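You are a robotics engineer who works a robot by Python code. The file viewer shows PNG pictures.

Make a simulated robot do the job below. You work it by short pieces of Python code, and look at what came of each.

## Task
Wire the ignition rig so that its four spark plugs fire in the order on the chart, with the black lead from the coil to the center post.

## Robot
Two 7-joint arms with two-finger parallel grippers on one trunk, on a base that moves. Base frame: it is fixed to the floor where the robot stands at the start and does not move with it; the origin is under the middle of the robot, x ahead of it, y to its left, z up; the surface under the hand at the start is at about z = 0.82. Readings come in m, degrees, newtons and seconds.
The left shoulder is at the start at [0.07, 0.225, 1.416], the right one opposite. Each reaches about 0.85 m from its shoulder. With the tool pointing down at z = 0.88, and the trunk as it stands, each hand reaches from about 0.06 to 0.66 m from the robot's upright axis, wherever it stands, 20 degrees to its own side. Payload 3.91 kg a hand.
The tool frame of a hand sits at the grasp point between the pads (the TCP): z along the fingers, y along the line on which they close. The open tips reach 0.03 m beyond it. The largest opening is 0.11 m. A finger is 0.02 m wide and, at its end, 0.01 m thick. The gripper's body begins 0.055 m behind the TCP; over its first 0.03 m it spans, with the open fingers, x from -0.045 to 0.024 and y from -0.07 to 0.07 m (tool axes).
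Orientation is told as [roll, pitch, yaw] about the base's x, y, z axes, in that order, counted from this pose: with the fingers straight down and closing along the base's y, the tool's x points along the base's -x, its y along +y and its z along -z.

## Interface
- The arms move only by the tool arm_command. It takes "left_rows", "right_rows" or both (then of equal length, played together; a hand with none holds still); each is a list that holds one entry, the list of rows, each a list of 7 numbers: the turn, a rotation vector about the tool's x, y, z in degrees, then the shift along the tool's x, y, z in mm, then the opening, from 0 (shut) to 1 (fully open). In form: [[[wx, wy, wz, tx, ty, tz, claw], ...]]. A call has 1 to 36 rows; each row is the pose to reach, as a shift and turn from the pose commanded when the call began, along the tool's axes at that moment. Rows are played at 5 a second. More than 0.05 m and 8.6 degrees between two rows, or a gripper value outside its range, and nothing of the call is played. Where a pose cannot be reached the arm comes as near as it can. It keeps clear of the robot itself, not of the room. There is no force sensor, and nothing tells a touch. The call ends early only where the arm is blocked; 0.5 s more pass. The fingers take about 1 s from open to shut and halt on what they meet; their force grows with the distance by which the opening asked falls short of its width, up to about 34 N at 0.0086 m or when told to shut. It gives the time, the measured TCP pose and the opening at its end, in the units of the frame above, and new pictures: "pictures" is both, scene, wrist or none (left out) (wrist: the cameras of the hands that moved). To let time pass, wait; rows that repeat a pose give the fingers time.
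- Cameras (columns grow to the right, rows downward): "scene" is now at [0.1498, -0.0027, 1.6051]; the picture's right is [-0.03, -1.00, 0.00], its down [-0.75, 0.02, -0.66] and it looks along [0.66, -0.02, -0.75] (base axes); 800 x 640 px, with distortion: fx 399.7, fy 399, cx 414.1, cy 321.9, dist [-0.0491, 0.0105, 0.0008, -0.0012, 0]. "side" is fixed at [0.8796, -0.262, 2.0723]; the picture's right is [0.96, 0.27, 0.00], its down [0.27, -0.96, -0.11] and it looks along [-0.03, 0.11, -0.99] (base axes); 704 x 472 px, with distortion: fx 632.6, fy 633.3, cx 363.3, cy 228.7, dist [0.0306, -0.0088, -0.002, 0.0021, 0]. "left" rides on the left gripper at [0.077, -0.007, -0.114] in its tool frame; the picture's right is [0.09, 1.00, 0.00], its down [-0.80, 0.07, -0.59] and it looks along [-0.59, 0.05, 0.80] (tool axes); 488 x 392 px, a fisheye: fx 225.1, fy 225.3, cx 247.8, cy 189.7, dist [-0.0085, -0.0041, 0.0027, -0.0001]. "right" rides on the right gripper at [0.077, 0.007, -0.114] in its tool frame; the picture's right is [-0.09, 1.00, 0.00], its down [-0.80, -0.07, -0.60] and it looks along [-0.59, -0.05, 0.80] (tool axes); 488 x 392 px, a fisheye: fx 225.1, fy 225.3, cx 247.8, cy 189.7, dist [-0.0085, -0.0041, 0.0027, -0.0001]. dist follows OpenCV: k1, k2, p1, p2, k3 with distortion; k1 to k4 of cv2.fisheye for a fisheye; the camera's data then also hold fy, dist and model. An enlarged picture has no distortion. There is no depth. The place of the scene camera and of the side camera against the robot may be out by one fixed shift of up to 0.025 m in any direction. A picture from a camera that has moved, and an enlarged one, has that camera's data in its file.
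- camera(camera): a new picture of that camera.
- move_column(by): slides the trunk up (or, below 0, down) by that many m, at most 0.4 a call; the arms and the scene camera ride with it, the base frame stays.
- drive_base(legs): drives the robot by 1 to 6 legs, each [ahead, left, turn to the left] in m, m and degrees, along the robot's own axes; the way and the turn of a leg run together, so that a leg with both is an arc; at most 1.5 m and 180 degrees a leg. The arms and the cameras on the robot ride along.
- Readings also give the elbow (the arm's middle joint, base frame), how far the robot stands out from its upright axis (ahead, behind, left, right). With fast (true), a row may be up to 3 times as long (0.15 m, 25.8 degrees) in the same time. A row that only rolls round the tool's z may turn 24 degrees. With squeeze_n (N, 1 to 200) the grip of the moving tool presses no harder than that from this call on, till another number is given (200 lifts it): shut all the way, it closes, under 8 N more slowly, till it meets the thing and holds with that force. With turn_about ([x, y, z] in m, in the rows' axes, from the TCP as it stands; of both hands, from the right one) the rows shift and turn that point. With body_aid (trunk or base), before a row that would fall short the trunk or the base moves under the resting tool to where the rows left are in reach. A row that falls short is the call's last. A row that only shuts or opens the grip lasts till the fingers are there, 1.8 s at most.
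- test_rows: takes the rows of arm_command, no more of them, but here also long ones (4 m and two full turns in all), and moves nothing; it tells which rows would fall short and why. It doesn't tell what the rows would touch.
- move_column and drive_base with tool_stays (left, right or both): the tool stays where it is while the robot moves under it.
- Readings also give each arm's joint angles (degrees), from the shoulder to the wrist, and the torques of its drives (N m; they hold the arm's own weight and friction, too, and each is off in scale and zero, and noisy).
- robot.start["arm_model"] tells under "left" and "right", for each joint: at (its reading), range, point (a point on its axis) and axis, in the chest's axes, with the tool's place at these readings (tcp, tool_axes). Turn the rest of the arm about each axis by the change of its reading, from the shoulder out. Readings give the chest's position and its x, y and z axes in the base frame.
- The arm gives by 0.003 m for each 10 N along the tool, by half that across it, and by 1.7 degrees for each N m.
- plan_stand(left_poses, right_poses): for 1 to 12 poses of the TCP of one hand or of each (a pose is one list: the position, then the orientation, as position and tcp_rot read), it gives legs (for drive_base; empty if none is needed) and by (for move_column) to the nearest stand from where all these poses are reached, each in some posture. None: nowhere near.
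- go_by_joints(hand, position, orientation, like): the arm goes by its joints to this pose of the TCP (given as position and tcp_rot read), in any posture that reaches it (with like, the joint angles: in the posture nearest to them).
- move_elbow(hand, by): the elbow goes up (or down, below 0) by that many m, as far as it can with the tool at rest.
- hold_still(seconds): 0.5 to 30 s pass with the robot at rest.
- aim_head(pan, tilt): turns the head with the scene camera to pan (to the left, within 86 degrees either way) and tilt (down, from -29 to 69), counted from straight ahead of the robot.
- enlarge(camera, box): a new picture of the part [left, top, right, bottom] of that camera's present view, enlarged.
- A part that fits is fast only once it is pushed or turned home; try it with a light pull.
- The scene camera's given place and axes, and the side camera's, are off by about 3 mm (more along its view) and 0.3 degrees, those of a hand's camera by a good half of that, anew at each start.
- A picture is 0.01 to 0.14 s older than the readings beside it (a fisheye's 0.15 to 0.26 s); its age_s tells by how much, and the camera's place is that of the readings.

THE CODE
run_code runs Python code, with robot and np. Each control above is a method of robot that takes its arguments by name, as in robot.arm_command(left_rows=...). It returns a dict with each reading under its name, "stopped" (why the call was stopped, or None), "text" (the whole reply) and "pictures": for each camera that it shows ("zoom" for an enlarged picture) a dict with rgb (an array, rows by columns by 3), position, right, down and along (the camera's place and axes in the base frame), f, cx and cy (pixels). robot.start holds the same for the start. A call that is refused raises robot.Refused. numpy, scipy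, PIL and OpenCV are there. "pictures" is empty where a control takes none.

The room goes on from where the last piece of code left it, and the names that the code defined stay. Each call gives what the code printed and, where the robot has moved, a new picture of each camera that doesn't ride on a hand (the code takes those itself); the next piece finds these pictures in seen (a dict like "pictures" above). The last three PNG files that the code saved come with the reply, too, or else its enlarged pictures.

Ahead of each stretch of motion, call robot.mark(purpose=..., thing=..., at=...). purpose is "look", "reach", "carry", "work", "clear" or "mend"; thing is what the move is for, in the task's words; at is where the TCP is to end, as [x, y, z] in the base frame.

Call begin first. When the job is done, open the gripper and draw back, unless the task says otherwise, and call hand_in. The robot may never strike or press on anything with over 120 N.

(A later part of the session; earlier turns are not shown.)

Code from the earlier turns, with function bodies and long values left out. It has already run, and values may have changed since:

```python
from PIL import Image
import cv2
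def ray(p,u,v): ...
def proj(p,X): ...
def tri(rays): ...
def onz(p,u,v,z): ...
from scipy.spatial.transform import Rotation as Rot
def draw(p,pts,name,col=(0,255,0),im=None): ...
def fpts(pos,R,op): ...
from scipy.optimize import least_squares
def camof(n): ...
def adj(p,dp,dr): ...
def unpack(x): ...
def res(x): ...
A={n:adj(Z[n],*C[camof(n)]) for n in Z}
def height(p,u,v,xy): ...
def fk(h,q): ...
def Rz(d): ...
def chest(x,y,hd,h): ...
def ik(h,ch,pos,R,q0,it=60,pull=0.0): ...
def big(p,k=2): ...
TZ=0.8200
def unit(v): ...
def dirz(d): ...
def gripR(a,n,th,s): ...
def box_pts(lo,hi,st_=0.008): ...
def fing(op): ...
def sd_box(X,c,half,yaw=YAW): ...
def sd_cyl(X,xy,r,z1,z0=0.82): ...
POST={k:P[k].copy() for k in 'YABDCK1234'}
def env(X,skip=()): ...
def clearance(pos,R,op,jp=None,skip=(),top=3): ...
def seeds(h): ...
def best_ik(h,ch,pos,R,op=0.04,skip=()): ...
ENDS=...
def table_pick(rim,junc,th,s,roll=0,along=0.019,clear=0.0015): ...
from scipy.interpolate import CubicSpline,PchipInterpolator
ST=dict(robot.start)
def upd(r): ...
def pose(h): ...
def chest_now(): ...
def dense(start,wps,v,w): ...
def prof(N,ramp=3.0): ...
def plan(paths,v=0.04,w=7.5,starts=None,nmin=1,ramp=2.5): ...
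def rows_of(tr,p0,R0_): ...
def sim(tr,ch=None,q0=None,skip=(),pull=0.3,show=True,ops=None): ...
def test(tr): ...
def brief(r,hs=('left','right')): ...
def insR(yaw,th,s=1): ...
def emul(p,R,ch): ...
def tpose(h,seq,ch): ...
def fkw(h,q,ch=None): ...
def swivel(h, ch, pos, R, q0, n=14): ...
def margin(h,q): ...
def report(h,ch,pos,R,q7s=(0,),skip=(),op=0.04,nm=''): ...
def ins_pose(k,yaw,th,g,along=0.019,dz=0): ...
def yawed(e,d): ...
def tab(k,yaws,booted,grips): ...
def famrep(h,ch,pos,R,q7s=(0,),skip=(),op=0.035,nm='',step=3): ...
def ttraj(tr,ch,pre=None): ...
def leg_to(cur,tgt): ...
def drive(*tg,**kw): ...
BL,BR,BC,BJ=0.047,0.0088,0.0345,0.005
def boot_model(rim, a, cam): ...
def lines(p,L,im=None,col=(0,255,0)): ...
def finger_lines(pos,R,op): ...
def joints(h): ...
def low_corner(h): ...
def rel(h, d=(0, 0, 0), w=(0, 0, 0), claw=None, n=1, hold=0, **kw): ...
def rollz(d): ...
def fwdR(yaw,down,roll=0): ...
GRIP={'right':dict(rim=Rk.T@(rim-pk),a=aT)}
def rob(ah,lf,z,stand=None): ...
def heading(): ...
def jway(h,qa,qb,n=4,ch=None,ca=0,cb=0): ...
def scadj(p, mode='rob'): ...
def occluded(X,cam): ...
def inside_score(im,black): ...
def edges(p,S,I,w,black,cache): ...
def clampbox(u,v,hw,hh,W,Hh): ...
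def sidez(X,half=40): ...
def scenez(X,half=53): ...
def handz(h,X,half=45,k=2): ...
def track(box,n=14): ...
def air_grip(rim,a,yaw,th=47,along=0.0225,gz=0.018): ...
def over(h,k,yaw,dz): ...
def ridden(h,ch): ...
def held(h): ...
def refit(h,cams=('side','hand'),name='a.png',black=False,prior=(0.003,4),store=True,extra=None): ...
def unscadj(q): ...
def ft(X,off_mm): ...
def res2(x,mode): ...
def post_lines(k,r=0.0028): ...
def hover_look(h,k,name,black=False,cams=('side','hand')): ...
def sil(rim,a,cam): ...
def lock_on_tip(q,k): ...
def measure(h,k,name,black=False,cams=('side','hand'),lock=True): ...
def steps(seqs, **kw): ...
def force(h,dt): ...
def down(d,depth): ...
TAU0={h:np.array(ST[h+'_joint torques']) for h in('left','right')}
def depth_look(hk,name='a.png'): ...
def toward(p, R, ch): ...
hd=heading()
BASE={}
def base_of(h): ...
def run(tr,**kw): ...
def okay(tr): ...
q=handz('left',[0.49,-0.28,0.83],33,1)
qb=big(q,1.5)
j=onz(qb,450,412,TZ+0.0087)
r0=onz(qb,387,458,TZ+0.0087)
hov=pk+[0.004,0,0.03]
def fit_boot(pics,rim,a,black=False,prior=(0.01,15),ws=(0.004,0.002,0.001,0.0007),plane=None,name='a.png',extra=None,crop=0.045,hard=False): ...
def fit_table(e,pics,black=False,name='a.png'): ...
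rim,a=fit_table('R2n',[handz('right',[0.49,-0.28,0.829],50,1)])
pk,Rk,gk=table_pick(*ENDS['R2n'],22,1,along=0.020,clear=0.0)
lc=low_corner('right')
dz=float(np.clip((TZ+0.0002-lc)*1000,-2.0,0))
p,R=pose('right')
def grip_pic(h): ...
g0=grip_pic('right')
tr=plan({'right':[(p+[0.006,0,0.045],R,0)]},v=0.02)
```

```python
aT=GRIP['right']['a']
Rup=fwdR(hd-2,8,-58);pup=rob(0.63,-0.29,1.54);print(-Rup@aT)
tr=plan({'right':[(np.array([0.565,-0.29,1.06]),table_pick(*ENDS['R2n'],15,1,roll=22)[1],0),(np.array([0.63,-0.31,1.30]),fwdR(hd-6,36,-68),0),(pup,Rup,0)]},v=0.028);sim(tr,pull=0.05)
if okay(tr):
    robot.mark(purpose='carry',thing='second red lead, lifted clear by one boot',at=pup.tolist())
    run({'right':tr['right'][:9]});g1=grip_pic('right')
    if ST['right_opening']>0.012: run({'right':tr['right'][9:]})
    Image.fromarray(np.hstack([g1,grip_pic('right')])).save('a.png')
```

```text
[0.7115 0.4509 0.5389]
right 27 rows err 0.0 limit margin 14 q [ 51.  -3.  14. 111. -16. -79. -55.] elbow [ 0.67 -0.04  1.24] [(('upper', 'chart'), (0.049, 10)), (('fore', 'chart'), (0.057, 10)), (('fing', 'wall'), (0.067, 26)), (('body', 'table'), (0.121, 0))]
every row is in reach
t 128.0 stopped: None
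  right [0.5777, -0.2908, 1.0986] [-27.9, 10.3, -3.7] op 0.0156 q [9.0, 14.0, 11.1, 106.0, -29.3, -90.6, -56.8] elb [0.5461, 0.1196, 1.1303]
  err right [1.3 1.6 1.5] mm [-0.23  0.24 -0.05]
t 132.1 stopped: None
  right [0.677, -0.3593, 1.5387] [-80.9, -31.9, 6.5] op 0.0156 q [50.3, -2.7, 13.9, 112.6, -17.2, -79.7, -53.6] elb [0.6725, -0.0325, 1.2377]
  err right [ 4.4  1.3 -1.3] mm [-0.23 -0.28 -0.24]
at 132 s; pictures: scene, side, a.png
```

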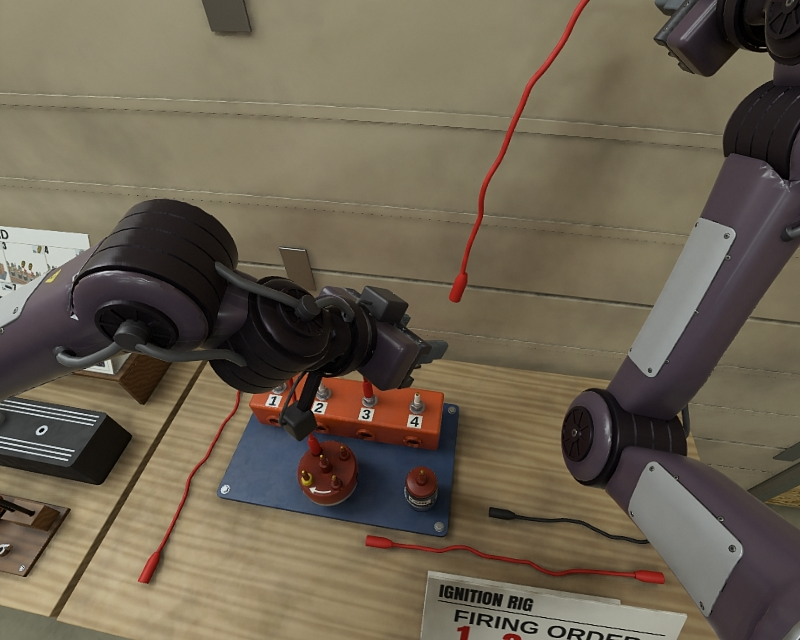

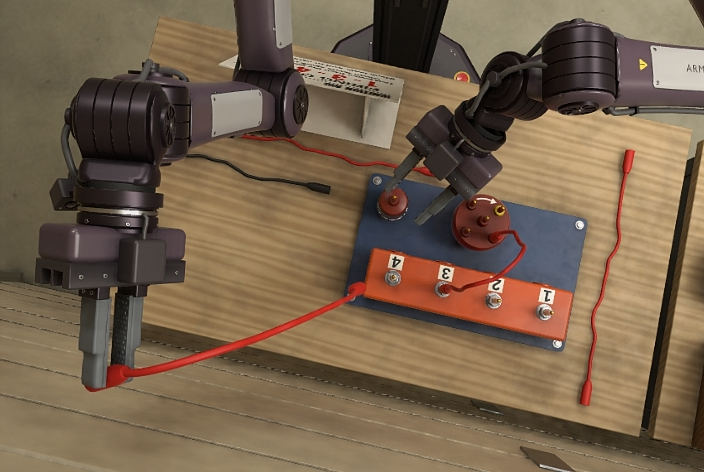

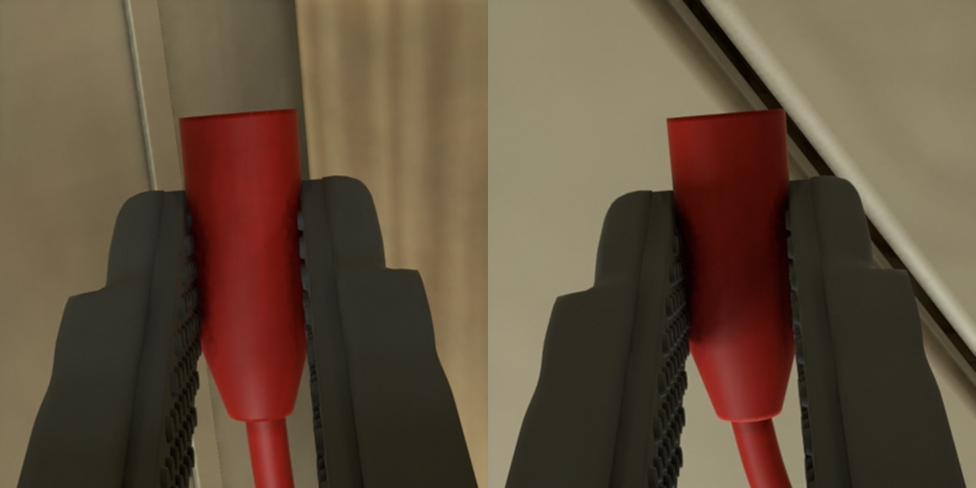

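```python
b={h:base_of(h) for h in('left','right')};upd(robot.hold_still(seconds=7))
for h in b: BASE[h]=(*b[h],ST['time'])
def find_hanging(box,black=False):
    p=robot.camera(camera='scene')['pictures']['scene'];im=p['rgb'][box[1]:box[3],box[0]:box[2]].astype(float)+3
    m=(im.max(2)<60) if black else (im[...,1]/im[...,0]<0.35)&(im[...,0]>60);m=cv2.erode(m.astype(np.uint8),np.ones((7,7)))>0;ys,xs=np.nonzero(m)
    return scadj(p),xs.mean()+box[0],ys.mean()+box[1]
sc,u,v=find_hanging([455,240,560,340]);print(u,v);o,d=ray(sc,u,v);X=o+d*(1.19-o[2])/d[2];print(X)
q1=scenez(X);q2=sidez(X,40);q3=handz('left',X,45,1)
Image.fromarray(np.hstack([cv2.resize(q1['rgb'],(592,474)),q2['rgb'],cv2.resize(q3['rgb'],(474,474))])).save('a.png')
```

```text
488.9148936170213 278.2340425531915
[ 0.8172 -0.3013  1.19  ]
at 143 s; pictures: scene, side, a.png
```

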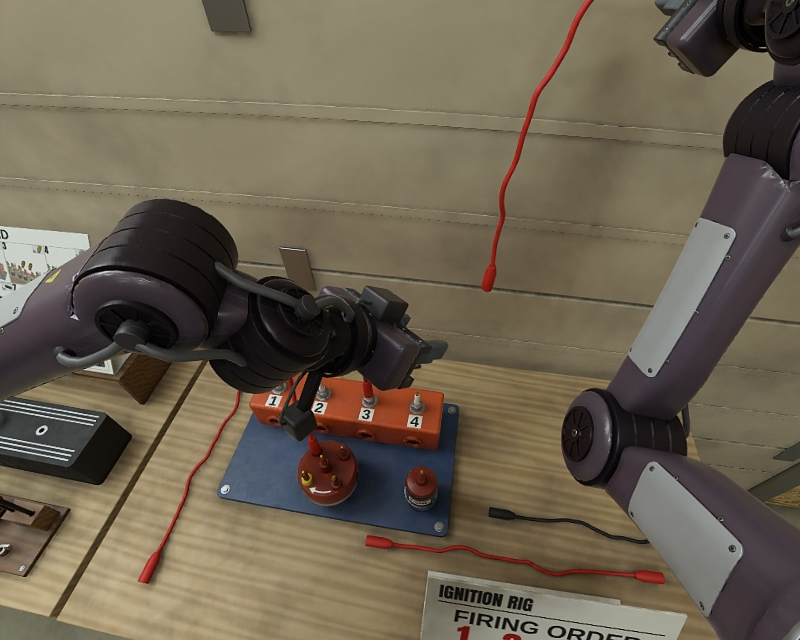

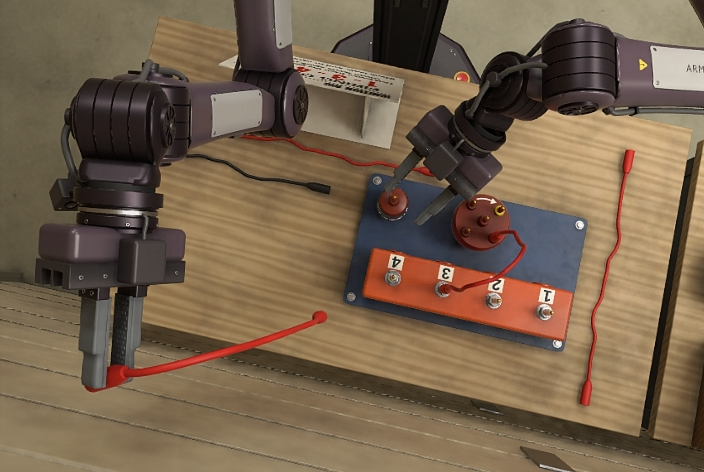

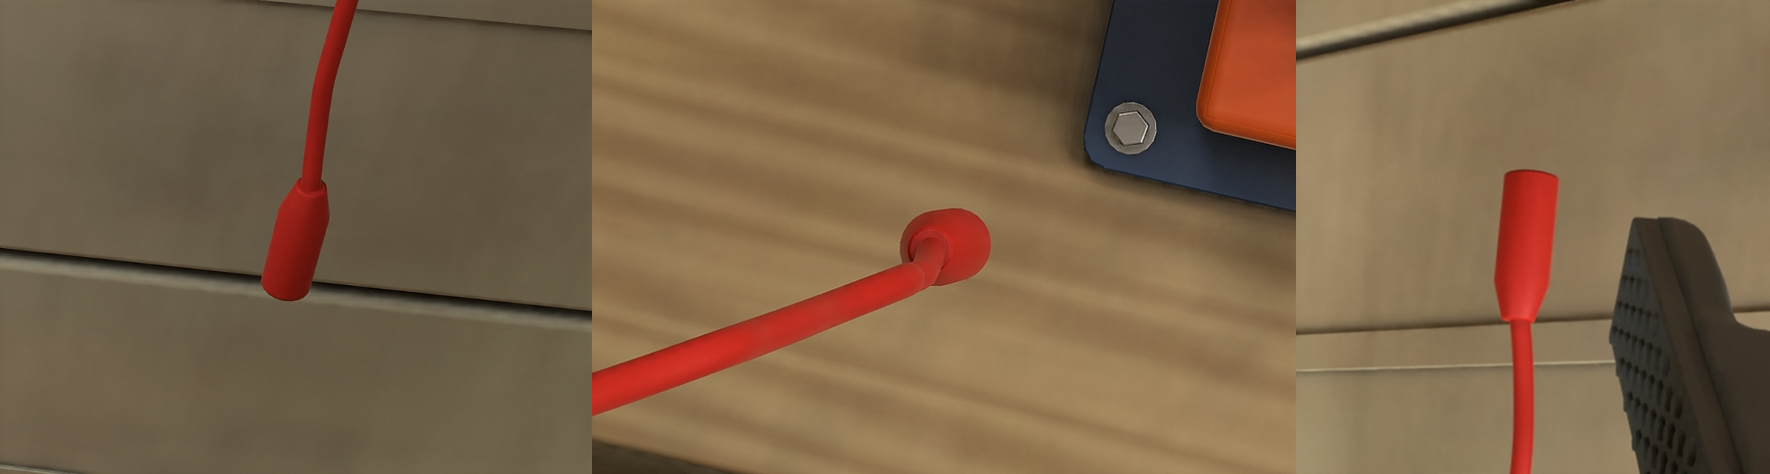

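```python
J,e=tri([ray(q1,313*800/592,186*800/592),ray(q2,335,246),ray(q3,225*488/474,319*488/474)]);print(J,e)
Rm,e=tri([ray(q1,286*800/592,286*800/592),ray(q2,958-592,243),ray(q3,235*488/474,174*488/474)]);print(Rm,e)
rim_h,a_h=fit_boot([q1,q2,q3],Rm,unit(Rm-J),prior=(0.004,6),name='b.png')
pg,Rg,n=air_grip(rim_h,a_h,heading()-30,th=48,along=0.0225,gz=0.017)
tr=plan({'left':[(pg-n*0.05,Rg,0.42)]});sim(tr,pull=0.05)
if okay({'left':tr['left']+[(pg,Rg,0.4)]}):
    robot.mark(purpose='reach',thing='free boot of the second red lead',at=pg.tolist());run(tr)
    c=rim_h-a_h*0.02;rim_h,a_h=fit_boot([sidez(c),handz('left',c,42,1)],rim_h,a_h,prior=(0.004,4))
```

```text
[ 0.8149 -0.3031  1.212 ] [0.0010788660611801024, 0.0006430335012134047, 0.0008391660308560673]
[ 0.8175 -0.3018  1.1655] [0.0011423405078484475, 0.0011517606062906988, 0.0014531831920201398]
boot rim [ 0.8179 -0.3022  1.1658] axis [ 0.0527  0.0148 -0.9985] tilt 3.1 moved [ 0.4 -0.4  0.3  0.   0.8] sd [0.07 0.1  0.11 0.18 0.29] n [40, 48, 12]
left 7 rows err 0.0 limit margin 14 q [ 81.  10. -79.  89. -68. -39. 125.] elbow [1.15 0.02 1.37] [(('fing', 'wall'), (0.172, 6)), (('cam', 'chart'), (0.204, 4)), (('body', 'wall'), (0.205, 6)), (('fing', 'chart'), (0.221, 0))]
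every row is in reach
t 149.8 stopped: None
  left [0.8352, -0.2435, 1.2046] [3.6, -40.1, -108.9] op 0.0459 q [77.8, 10.1, -75.3, 90.0, -70.9, -41.8, 123.4] elb [1.1454, 0.0269, 1.3572]
  err left [1.9 0.3 1.9] mm [ 0.14 -0.14 -0.12]
boot rim [ 0.8145 -0.3037  1.1656] axis [ 0.0503  0.0217 -0.9985] tilt 3.1 moved [-3.4 -1.5 -0.2 -0.3 -0.3] sd [0.11 0.13 0.09 0.2  0.44] n [38, 54]
at 150 s; pictures: scene, side, b.png, a.png
```

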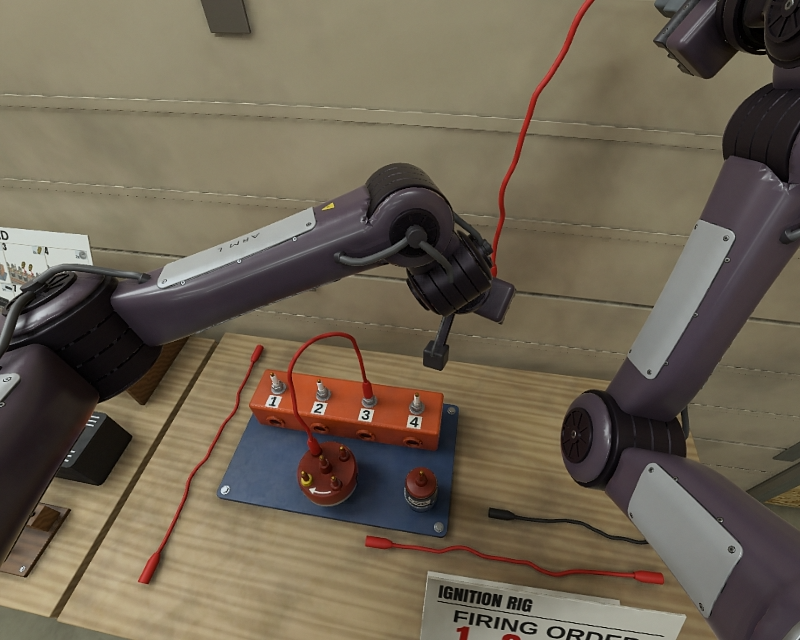

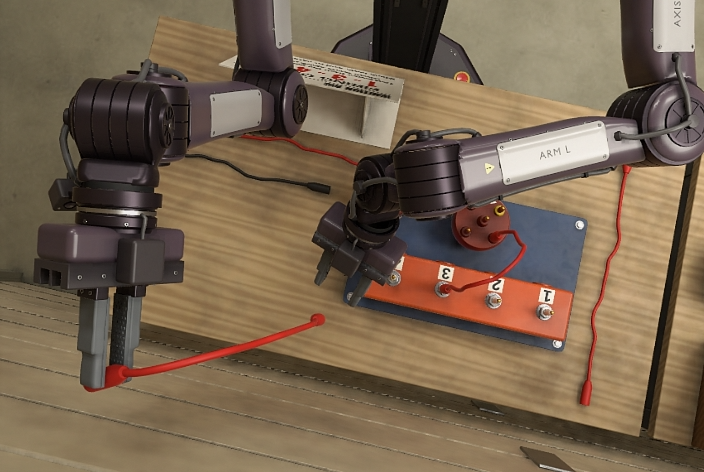

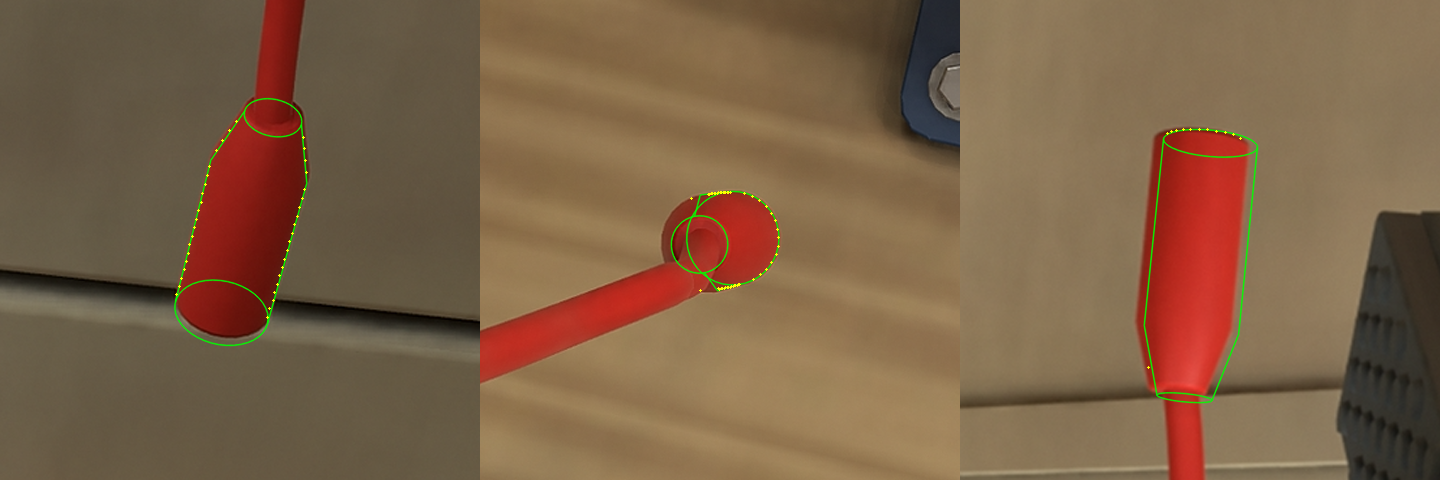

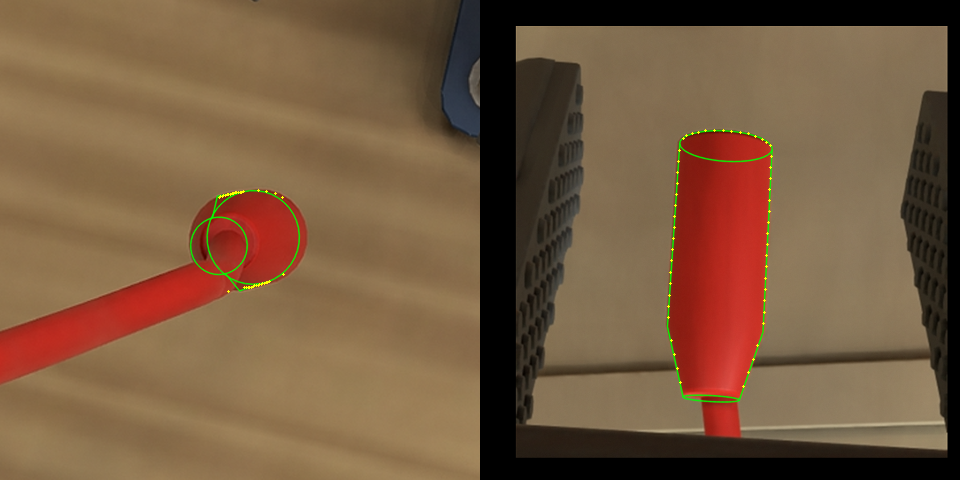

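```python
pg,Rg,n=air_grip(rim_h+[0.0005,0,0],a_h,heading()-30,th=48,along=0.0225,gz=0.017)
tr=plan({'left':[(pg,Rg,0.38)]},v=0.025);tr['left']+=[(pg,Rg,0.0)];run(tr)
p,R=pose('left');GRIP['left']=dict(rim=R.T@(rim_h-p)*[1,0,1],a=unit(R.T@a_h*[1,0,1]));print(GRIP['left'])
refit('left',name='a.png',store=False,prior=(0.002,2));refit('right',name='b.png',store=False,prior=(0.002,2));
def wire_plan(kR,yR,kL,yL,starts=None,dz=0.010,press=False,midR=None,v=0.035):
    pr,Rr=over('right',kR,yR,dz);pl,Rl=over('left',kL,yL,dz)
    s=starts or {h:(*pose(h),0) for h in('left','right')};r0,R0_=s['right'][:2]
    Rm=(Rot.from_matrix(R0_)*Rot.from_rotvec(0.45*Rot.from_matrix(R0_.T@Rr).as_rotvec())).as_matrix()
    wR=[(midR if midR is not None else (r0+pr)/2+[-0.02,0,0.02],Rm,0),(pr+[-0.01,0,0.07],Rr@rollz(-4),0),(pr,Rr,0)];wL=[(pl+[0,0,0.07],Rl,0),(pl,Rl,0)]
    if press: wR.append((pr-[0,0,0.042],Rr,0));wL.append((pl-[0,0,0.042],Rl,0))
    return plan({'right':wR,'left':wL},starts=s,v=v)
for stand in(None,(0.86,0.42,-77,0),(0.90,0.44,-80,0)):
    ch=chest(*stand) if stand else chest_now();starts={h:ridden(h,ch) for h in('left','right')}
    tr=wire_plan('4',328,'B',303,starts,press=True);print(stand);sim(tr,ch,skip=('B','4'),pull=0.05);print(ttraj(tr,ch)[:250])
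```

```text
t 156.1 stopped: None
  left [0.8153, -0.2954, 1.2002] [3.3, -39.7, -108.5] op 0.0163 q [79.2, 3.1, -76.2, 74.4, -63.9, -38.3, 113.7] elb [1.1093, 0.0199, 1.3654]
  err left [-1.1 -1.8 -0.9] mm [ 0.2  -0.19  0.07]
{'rim': array([0.0158, 0.    , 0.0319]), 'a': array([ 0.6659, -0.    ,  0.746 ])}
boot rim [ 0.8152 -0.2996  1.1646] axis [ 0.039   0.0032 -0.9992] tilt 2.2 moved [ 0.8  4.1 -1.1 -0.4  1.2] sd [0.14 0.17 0.2  0.28 1.21] n [5, 41]
left in tool {'rim': array([ 0.0197, -0.0005,  0.03  ]), 'a': array([ 0.6501, -0.0077,  0.7598])} theta 49.4
boot rim [ 0.6646 -0.3942  1.5243] axis [-0.712  -0.4407 -0.5467] tilt 56.9 moved [-1.3 -1.7 -0.6  0.1 -0.7] sd [0.09 0.14 0.11 0.28 0.33] n [21, 32]
right in tool {'rim': array([ 0.0201, -0.0005,  0.0331]), 'a': array([0.9324, 0.0058, 0.3615])} theta 21.2
None
right 22 rows err 0.0 limit margin 2 q [ -5.  -1.  -1.  85. -41. -15.  -8.] elbow [0.61 0.2  1.11] [(('fore', 'chart'), (0.0, 21)), (('fing', 'block'), (0.032, 21)), (('body', 'pK'), (0.033, 21)), (('upper', 'chart'), (0.056, 9))]
left 22 rows err 0.0384 limit margin 1 q [ 49.  33. -96. 102. -36. -79. 144.] elbow [1.23 0.15 1.24] [(('fing', 'pC'), (0.006, 21)), (('fing', 'cap'), (0.009, 21)), (('fing', 'pD'), (0.015, 21)), (('fing', 'pA'), (0.018, 19))]
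between arms 0.087 21
every row is in reach
(0.86, 0.42, -77, 0)
right 20 rows err 0.0 limit margin 4 q [ 14.  -1.  15.  62. -53. -18. -16.] elbow [0.68 0.21 1.13] [(('fore', 'chart'), (0.003, 19)), (('fing', 'block'), (0.032, 19)), (('body', 'pK'), (0.033, 19)), (('fing', 'p3'), (0.076, 16))]
left 20 rows err 0.0195 limit margin 2 q [ 51.  16. -89.  79. -39. -73. 139.] elbow [1.21 0.2  1.23] [(('fing', 'pC'), (0.006, 19)), (('fing', 'cap'), (0.009, 19)), (('fing', 'pD'), (0.015, 19)), (('fing', 'pA'), (0.018, 17))]
between arms 0.087 19
every row is in reach
(0.9, 0.44, -80, 0)
right 20 rows err 0.0 limit margin 4 q [ 21.   0.  19.  52. -58. -19. -20.] elbow [0.71 0.21 1.14] [(('fore', 'chart'), (0.007, 19)), (('fing', 'block'), (0.032, 19)), (('body', 'pK'), (0.033, 19)), (('fing', 'p3'), (0.076, 16))]
left 20 rows err 0.0219 limit margin 1 q [ 50.  12. -86.  73. -40. -74. 140.] elbow [1.21 0.19 1.23] [(('fing', 'pC'), (0.006, 19)), (('fing', 'cap'), (0.009, 19)), (('fing', 'pD'), (0.015, 19)), (('fing', 'pA'), (0.018, 17))]
between arms 0.079 4
every row is in reach
at 164 s; pictures: scene, side, a.png, b.png
```

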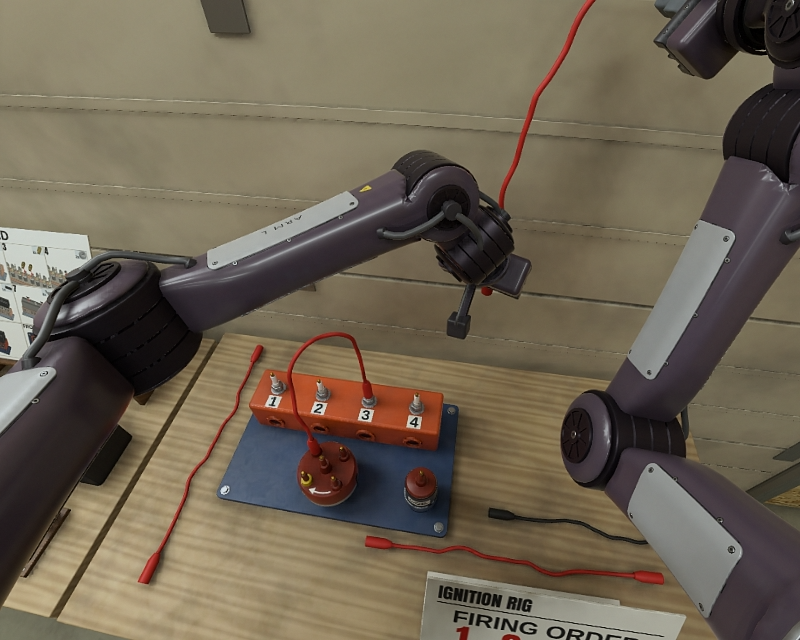

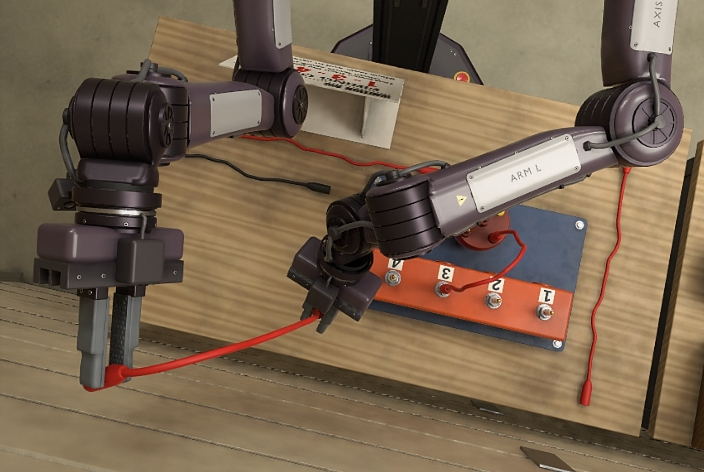

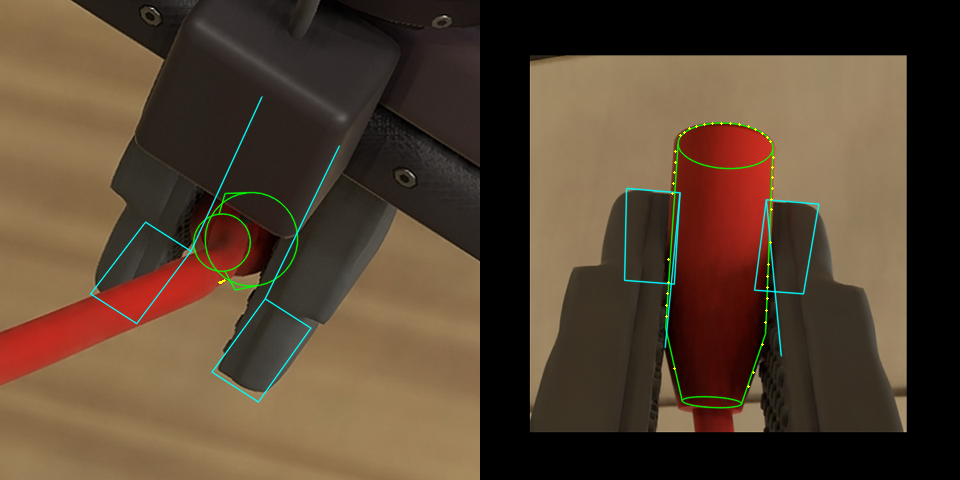

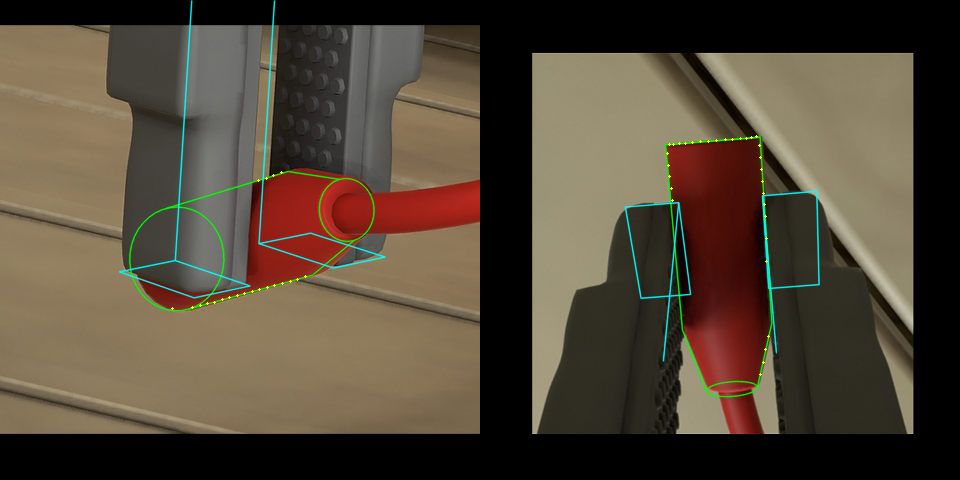

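```python
def poly(pts,n=60):
    pts=np.array(pts,float);s=np.r_[0,np.cumsum(np.linalg.norm(np.diff(pts,axis=0),axis=1))];return CubicSpline(s,pts)(np.linspace(0,s[-1],n))
def arch3d(p1,l1,p2,l2,k0,k1,L=0.42):
    D=[poly(l1,300),poly(l2,300)];e0=POST[k0]+[0,0,0.015];e1=POST[k1]+[0,0,0.015];n=15
    t=np.linspace(0,1,n);X0=e0+(e1-e0)*((1-np.cos(np.pi*t))/2)[:,None]+np.array([0,0,0.17])*np.sin(np.pi*t)[:,None]
    def rs(x):
        X=np.vstack([e0,x.reshape(-1,3),e1]);o=[]
        for p,d in zip((p1,p2),D):
            U=proj(p,X);o+=list(np.linalg.norm(U[:,None]-d[None],axis=2).min(1)/1.5)
        sl=np.linalg.norm(np.diff(X,axis=0),axis=1);o+=list((sl-L/(n-1))/0.003)+list(np.diff(X,2,axis=0).ravel()/0.012)
        return np.array(o)
    so=least_squares(rs,X0[1:-1].ravel(),x_scale=0.01);X=np.vstack([e0,so.x.reshape(-1,3),e1]);print('arch',k0,k1,'cost',round(so.cost,1));print(np.round(X[::2],3));return poly(X,60)
sc=scadj(robot.camera(camera='scene')['pictures']['scene']);ARCH={}
ARCH['A3']=arch3d(sc,[(315,442),(300,420),(290,390),(291,362),(305,343),(335,332),(352,338),(360,360),(366,383)],A['side'],[(498,235),(506,232),(517,233),(522,243),(521,253),(508,269),(490,280),(470,288),(450,289)],'A','3')
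_env0=env
def env(X,skip=()):
    o=_env0(X,skip)
    for k,c in ARCH.items():
        if k not in skip: o['arch'+k]=np.linalg.norm(X[:,None]-c[None,::2],axis=2).min(1)-0.004
    return o
GRIP['left']=dict(rim=np.array([0.0205,0,0.029]),a=unit([0.655,0,0.755]));GRIP['right']=dict(rim=np.array([0.0195,0,0.0325]),a=unit([0.93,0,0.366]))
for yR in(335,345,355):
    tr=wire_plan('4',yR,'B',303,press=True);print(yR);sim({'right':tr['right']},skip=('B','4'),pull=0.05)
sim({'left':tr['left']},skip=('B','4'),pull=0.05)
p,R=over('right','4',335,-0.032);famrep('right',chest_now(),p,R,(0,),skip=('4',),op=0.018,step=2)
```

```text
arch A 3 cost 8.5
[[ 1.07  -0.089  0.96 ]
 [ 1.072 -0.088  1.021]
 [ 1.079 -0.098  1.081]
 [ 1.078 -0.128  1.134]
 [ 1.049 -0.177  1.146]
 [ 1.014 -0.206  1.108]
 [ 1.008 -0.207  1.046]
 [ 1.003 -0.205  0.983]]
335
right 21 rows err 0.0 limit margin 2 q [ -0.   1.   1.  80. -50. -14.  -8.] elbow [0.6  0.18 1.12] [(('fore', 'chart'), (0.007, 20)), (('fing', 'block'), (0.033, 20)), (('body', 'pK'), (0.044, 20)), (('upper', 'chart'), (0.05, 10))]
345
right 21 rows err 0.0013 limit margin 1 q [  8.  10.  -6.  72. -57.  -7.  -3.] elbow [0.57 0.13 1.13] [(('fore', 'chart'), (0.023, 20)), (('fing', 'block'), (0.033, 20)), (('upper', 'chart'), (0.049, 12)), (('fing', 'wall'), (0.069, 0))]
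355
right 21 rows err 0.0108 limit margin 1 q [ 19.  18. -20.  63. -60.   5.   0.] elbow [0.55 0.07 1.15] [(('fing', 'block'), (0.033, 20)), (('fore', 'chart'), (0.052, 19)), (('body', 'block'), (0.059, 20)), (('fing', 'wall'), (0.069, 0))]
left 21 rows err 0.0362 limit margin 1 q [ 49.  33. -94. 101. -37. -77. 143.] elbow [1.23 0.15 1.24] [(('fing', 'pC'), (0.007, 18)), (('fing', 'cap'), (0.01, 20)), (('fing', 'pA'), (0.017, 18)), (('fing', 'archA3'), (0.022, 17))]
 right 20
     [  70.   30. -140.   82.   40.   -6.   82.] [ 0.52 -0.07  1.31] [(0.033, 'fing', 'block'), (0.044, 'body', 'pK')]
     [  60.   38. -121.   84.   29.   -0.   70.] [ 0.49 -0.05  1.28] [(0.033, 'fing', 'block'), (0.044, 'body', 'pK')]
     [  48.   41. -102.   85.   18.    4.   60.] [ 0.47 -0.01  1.25] [(0.033, 'fing', 'block'), (0.044, 'body', 'pK')]
     [ 35.  42. -82.  85.   7.   5.  49.] [0.46 0.02 1.22] [(0.033, 'fing', 'block'), (0.044, 'body', 'pK')]
     [ 23.  39. -63.  85.  -4.   6.  39.] [0.46 0.06 1.19] [(0.033, 'fing', 'block'), (0.044, 'body', 'pK')]
     [ 13.  33. -45.  85. -17.   4.  27.] [0.48 0.09 1.16] [(0.033, 'fing', 'block'), (0.041, 'fore', 'chart')]
     [  5.  23. -27.  84. -29.  -0.  15.] [0.51 0.13 1.14] [(0.027, 'fore', 'chart'), (0.033, 'fing', 'block')]
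     [  1.  11. -11.  82. -42.  -7.   2.] [0.56 0.16 1.12] [(0.015, 'fore', 'chart'), (0.033, 'fing', 'block')]
     [ -0.  -2.   4.  80. -52. -16. -10.] [0.62 0.18 1.12] [(0.006, 'fore', 'chart'), (0.033, 'fing', 'block')]
     [  2. -14.  21.  78. -61. -28. -22.] [0.68 0.19 1.12] [(0.002, 'fore', 'chart'), (0.033, 'fing', 'block')]
at 168 s; pictures: none, as the robot has not moved
```

```python
tr=wire_plan('4',352,'B',302,midR=np.array([0.78,-0.33,1.28]));q=sim(tr,skip=('B','4'),pull=0.05)
print([round(float(np.linalg.norm(a_[0]-b_[0])),2) for a_,b_ in zip(tr['left'],tr['right'])]);print([round(float(a_[0][2]),2) for a_ in tr['right']])
if okay(wire_plan('4',352,'B',302,midR=np.array([0.78,-0.33,1.28]),press=True)):
    robot.mark(purpose='carry',thing='second red lead over distributor post B and spark plug 4',at=tr['left'][-1][0].tolist())
    k=len(tr['left'])-4
    run({h:t[:k] for h,t in tr.items()})
    for h in tr: print(clearance(*pose(h),0.018,joints(h),('B','4')))
    rest={h:t[k:] for h,t in tr.items()};sim(rest,skip=('B','4'),pull=0.05)
```

```text
right 20 rows err 0.0 limit margin 3 q [ 13.  14.  -8.  75. -65.  -6.   3.] elbow [0.56 0.1  1.14] [(('fore', 'chart'), (0.052, 19)), (('upper', 'chart'), (0.057, 15)), (('fing', 'wall'), (0.066, 1)), (('fing', 'block'), (0.075, 19))]
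left 20 rows err 0.0358 limit margin 2 q [ 43.  35. -81. 107. -51. -81. 146.] elbow [1.24 0.17 1.23] [(('fing', 'pC'), (0.019, 19)), (('fing', 'archA3'), (0.022, 19)), (('fing', 'pA'), (0.022, 18)), (('body', 'archA3'), (0.062, 15))]
between arms 0.081 4
[0.37, 0.35, 0.33, 0.31, 0.3, 0.28, 0.27, 0.27, 0.26, 0.26, 0.25, 0.25, 0.24, 0.23, 0.21, 0.2, 0.19, 0.18, 0.18, 0.18]
[1.53, 1.51, 1.48, 1.45, 1.42, 1.38, 1.35, 1.32, 1.29, 1.26, 1.23, 1.21, 1.18, 1.16, 1.13, 1.1, 1.07, 1.04, 1.02, 1.01]
every row is in reach
t 179.3 stopped: None
  right [0.8681, -0.2135, 1.1025] [-14.3, -66.8, 5.9] op 0.0156 q [14.5, 24.4, -11.5, 93.6, -63.7, -5.5, 19.0] elb [0.5068, 0.0876, 1.1501]
  left [1.0152, -0.086, 1.0567] [0.0, -41.1, -58.2] op 0.0161 q [26.5, 38.4, -62.9, 119.9, -20.5, -90.9, 103.2] elb [1.2413, 0.2319, 1.2011]
  err right [-1.8 -2.7  0.1] mm [ 0.19  0.52 -0.07]
  err left [-0.6  2.2  1.3] mm [-0.13 -0.09 -0.34]
[(0.076, 'upper', 'chart'), (0.084, 'fore', 'chart'), (0.105, 'fing', 'archA3')]
[(0.027, 'fing', 'archA3'), (0.055, 'fing', 'pA'), (0.065, 'body', 'archA3')]
right 4 rows err 0.0 limit margin 22 q [ 15.  21. -19.  76. -57.   1.  10.] elbow [0.53 0.09 1.15] [(('fore', 'chart'), (0.061, 3)), (('upper', 'chart'), (0.07, 2)), (('fing', 'block'), (0.075, 3)), (('fing', 'p3'), (0.081, 2))]
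left 4 rows err 0.0 limit margin 27 q [ 38.  39. -82. 110. -16. -83. 113.] elbow [1.25 0.2  1.22] [(('fing', 'pC'), (0.019, 3)), (('fing', 'archA3'), (0.022, 3)), (('fing', 'pA'), (0.022, 2))]
between arms 0.124 3
at 179 s; pictures: scene, side
```

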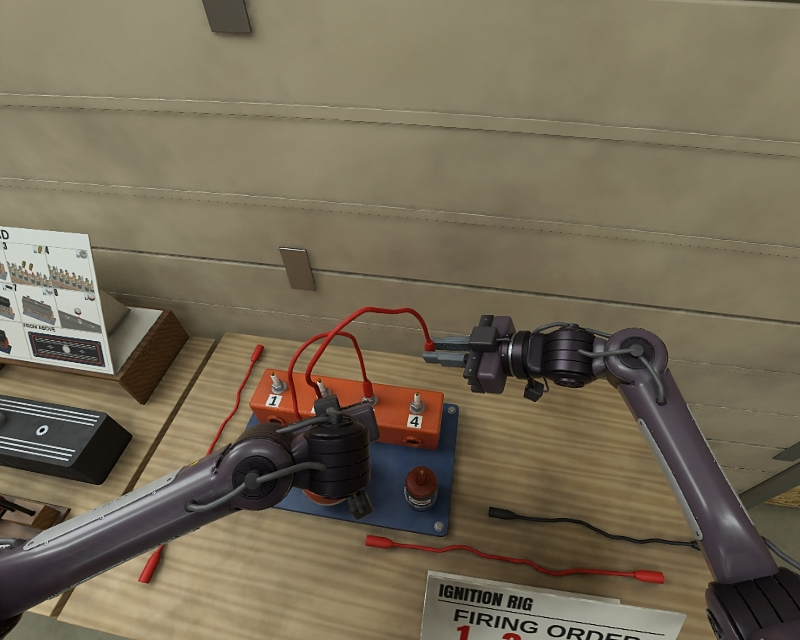

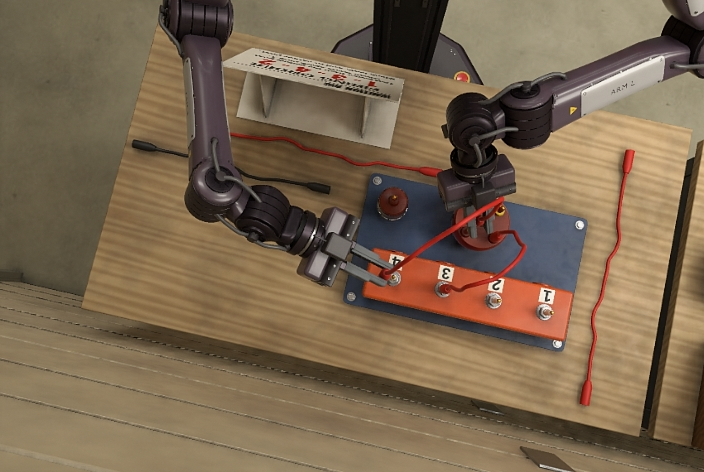

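```python
pr,Rr=over('right','4',352,0.010);pl,Rl=over('left','B',302,0.010)
run(plan({'right':[(pr+[-0.003,0,0.04],Rr,0),(pr,Rr,0)],'left':[(pl,Rl,0)]},v=0.03))
dL,aL=measure('left','B','a.png');dR,aR=measure('right','4','b.png')
```

```text
t 181.1 stopped: None
  right [0.8864, -0.2071, 1.0088] [-0.1, -68.6, -8.1] op 0.0156 q [14.1, 20.3, -16.9, 77.4, -58.1, 0.3, 9.1] elb [0.5282, 0.0915, 1.1448]
  left [1.0152, -0.0898, 0.9876] [-0.2, -40.6, -57.8] op 0.0161 q [37.5, 38.9, -81.3, 110.2, -16.7, -82.7, 113.6] elb [1.2459, 0.1993, 1.2217]
  err right [0.2 0.2 0.7] mm [-0.05 -0.08 -0.19]
  err left [-0.6 -1.6 -2.3] mm [0.21 0.31 0.07]
tip B size mm [ 5.7 10.2] cam shift [ 0.4 -0.7  1.2]
boot rim [ 1.0151 -0.0911  0.9556] axis [-0.0082  0.005  -1.    ] tilt 0.5 moved [-1.8  1.5  3.3 -0.2 -0. ] sd [0.25 0.35 0.17 0.61 0.52] n [13, 45]
left B rim-tip mm [-2.5  0.1 11.1] by readings [-0.8 -1.4  7.7]
tip 4 size mm [14.1 12.5] cam shift [ 0.  -0.5  0.9]
boot rim [ 0.9074 -0.2114  0.98  ] axis [-0.0123 -0.0195 -0.9997] tilt 1.3 moved [-1.9 -1.   1.2 -0.4  1.3] sd [0.14 0.13 0.09 0.31 0.32] n [28, 28]
right 4 rim-tip mm [-1.7 -0.9 11.9] by readings [ 0.2  0.1 10.7]
at 181 s; pictures: scene, side, a.png, b.png
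```

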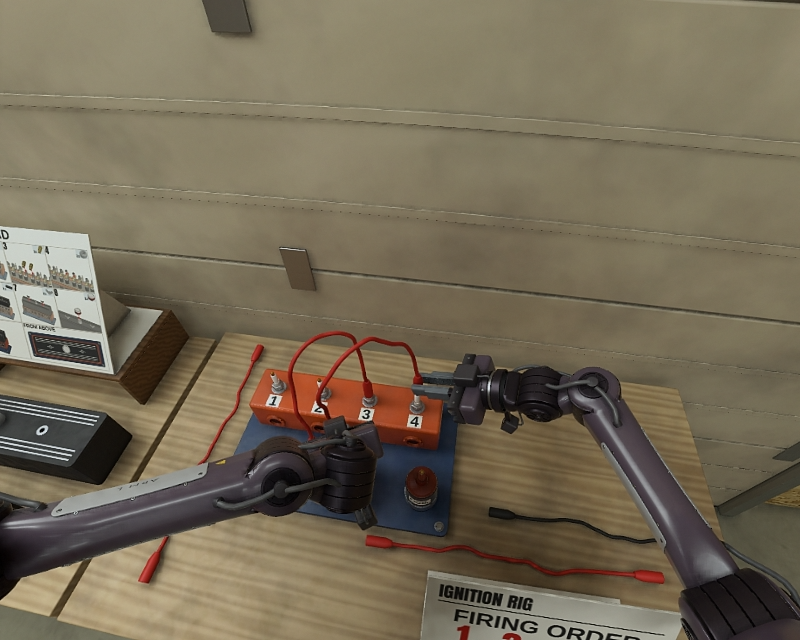

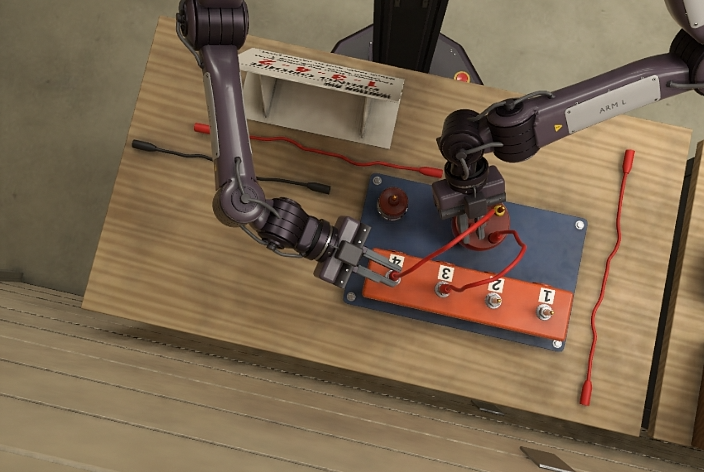

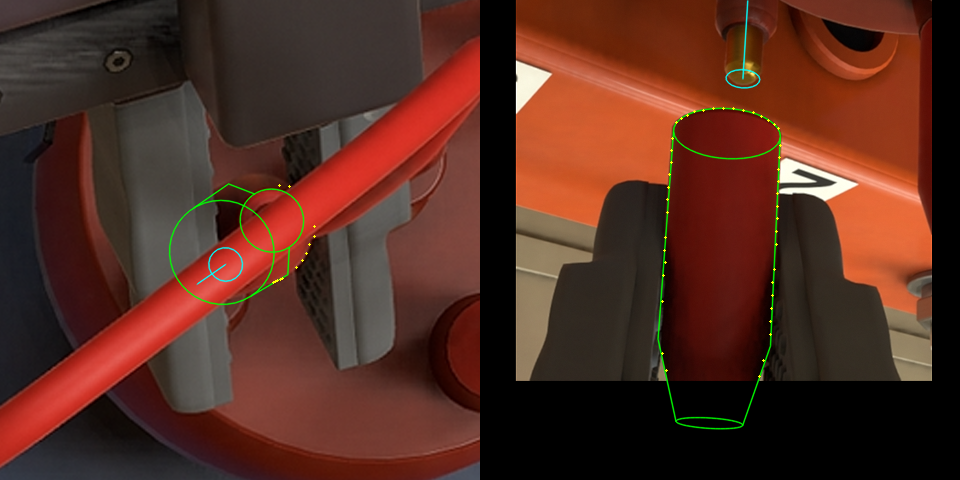

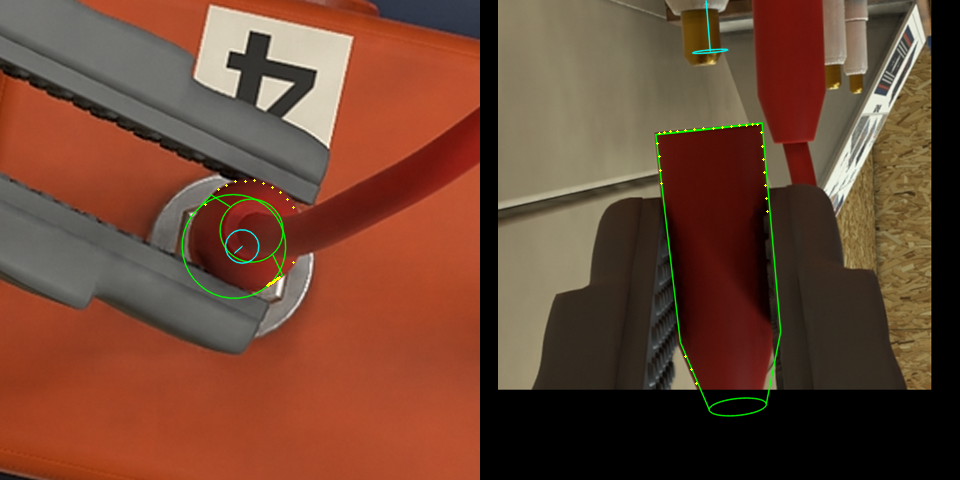

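```python
HL=hover_look('left','B','a.png',cams=('right','side'));HR=hover_look('right','4','b.png',cams=('scene','hand'))
```

```text
left rim - tip (mm) [-0.8 -1.4  7.7] axis [-0.0054  0.0037 -1.    ]
right rim - tip (mm) [ 0.2  0.1 10.7] axis [ 0.0013 -0.0008 -1.    ]
at 181 s; pictures: a.png, b.png
```

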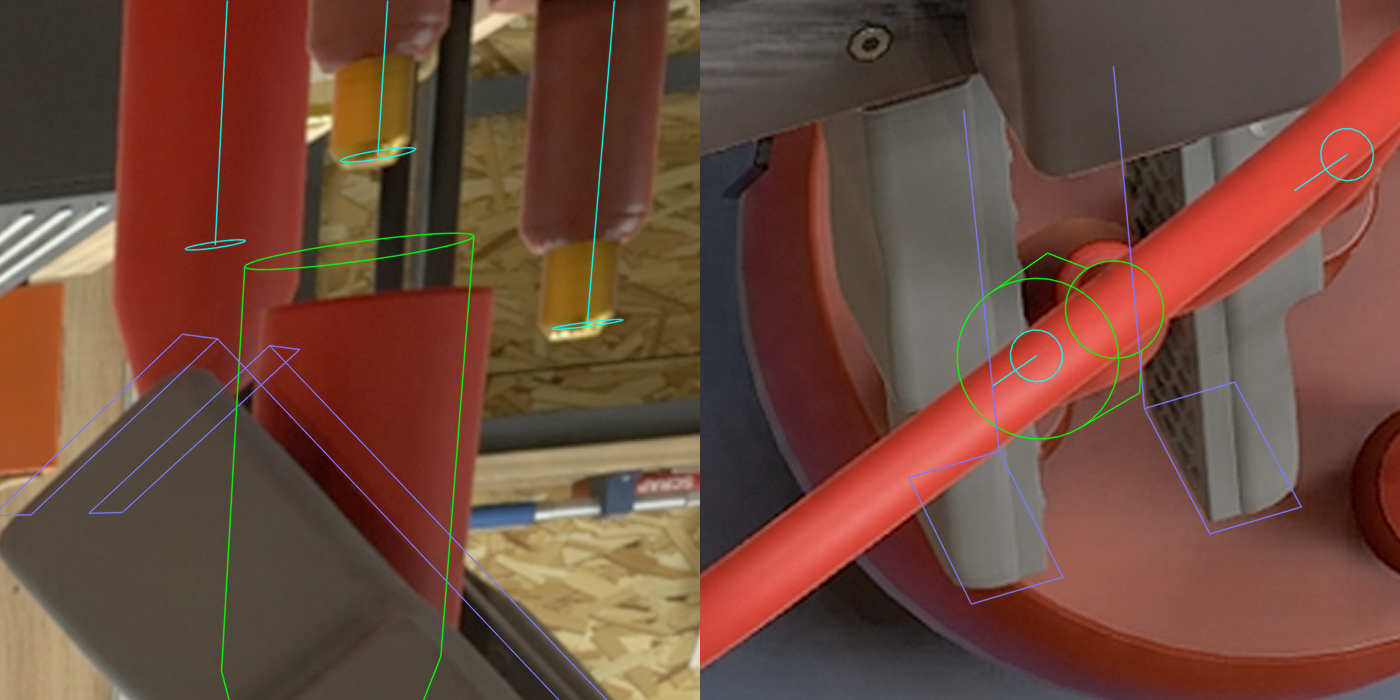

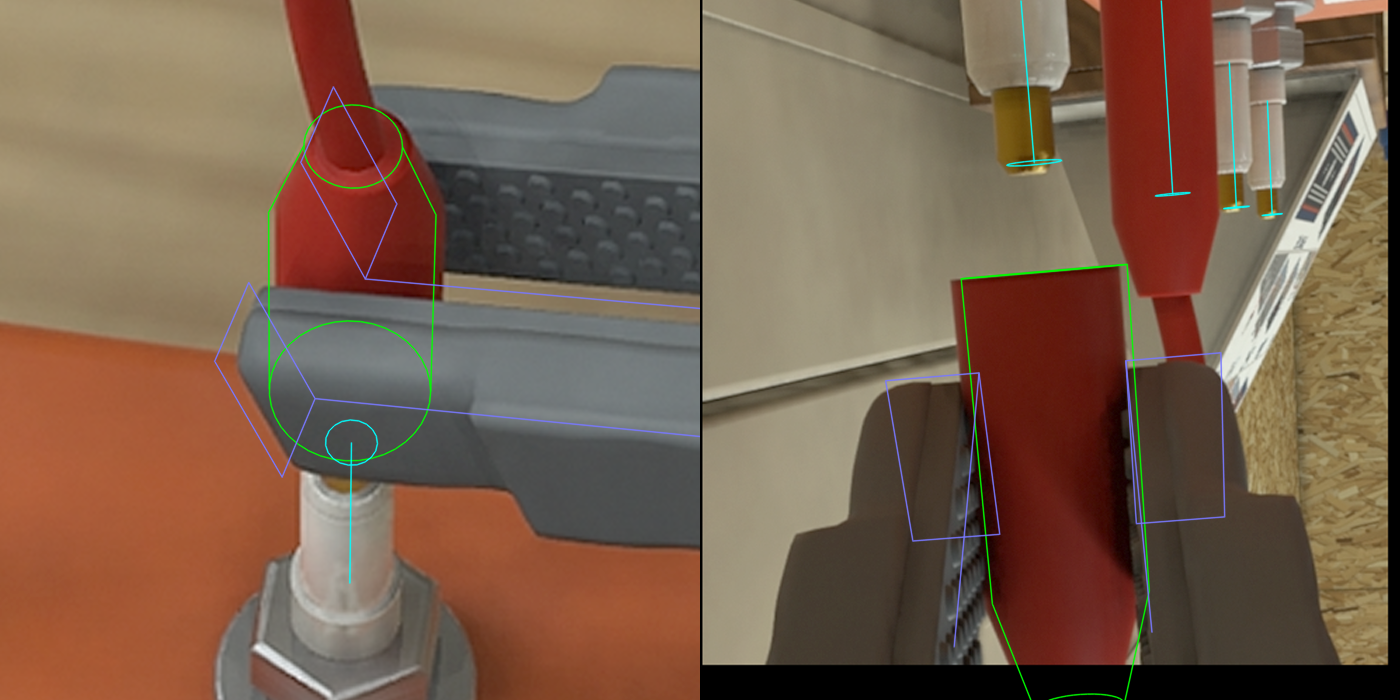

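```python
def forces(hs): 
    for h in hs: print('  ',h,'force since hover',np.round(force(h,np.array(ST[h+'_joint torques'])-TAU0[h]),1))
def insert(D,hk,over_=43):
    global TAU0
    TAU0={h:np.array(ST[h+'_joint torques']) for h in D};z0={h:pose(h)[0][2] for h in D}
    S={h:down(d,20) for h,d in D.items()};steps(S);forces(D)
    lag={h:(pose(h)[0][2]-z0[h])*1000-S[h][-1][2] for h in D};print('lag',lag)
    if max(lag.values())<7:
        steps({h:[(0,0,-z,0) for z in np.r_[np.linspace(4,over_-20,6),over_-20]] for h in D});forces(D)
    depth_look(hk)
robot.mark(purpose='work',thing='second red lead boots onto post B and spark plug 4',at=(pose('left')[0]-[0,0,0.043]).tolist())
insert({'left':np.array([-0.0025,0.0001,0.011]),'right':np.array([-0.0015,0.0003,0.0107])},[('left','B'),('right','4')])
```

```text
t 183.4 stopped None
  left moved [  4.4  -0.8 -27.7] asked [  2.5  -0.1 -31. ] turn [-0.1  0.  -0.1] op 0.0161 tau [8.6, 1.15, 5.42, 4.8, 0.55, -0.11, -0.1] dF [-1.4 -0.3  2.9]
  right moved [  0.5  -1.3 -29.4] asked [  1.5  -0.3 -30.7] turn [-0.2 -0.3  0. ] op 0.0156 tau [8.98, 2.51, 2.93, 6.36, -0.13, 0.2, 0.22] dF [ 1.6 -2.2  2.7]
   left force since hover [-1.4 -0.3  2.9]
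   right force since hover [ 1.6 -2.2  2.7]
lag {'left': np.float64(3.2999999999999403), 'right': np.float64(1.3000000000001286)}
t 185.1 stopped None
  left moved [ -1.7   0.9 -11.9] asked [  0.   0. -23.] turn [-1.  -0.6  0.6] op 0.0161 tau [-1.23, 0.45, -2.57, 0.9, -0.95, 2.61, 0.04] dF [ 4.1  2.8 27.8]
  right moved [  0.7   2.4 -14. ] asked [  0.   0. -23.] turn [-0.7 -1.1 -0.2] op 0.0156 tau [1.76, 4.08, -1.1, -0.23, -0.1, -2.82, 0.17] dF [-4.   1.6 17.8]
   left force since hover [ 2.6  2.7 30.8]
   right force since hover [-2.2 -0.7 20.3]
at 185 s; pictures: scene, side, a.png
```

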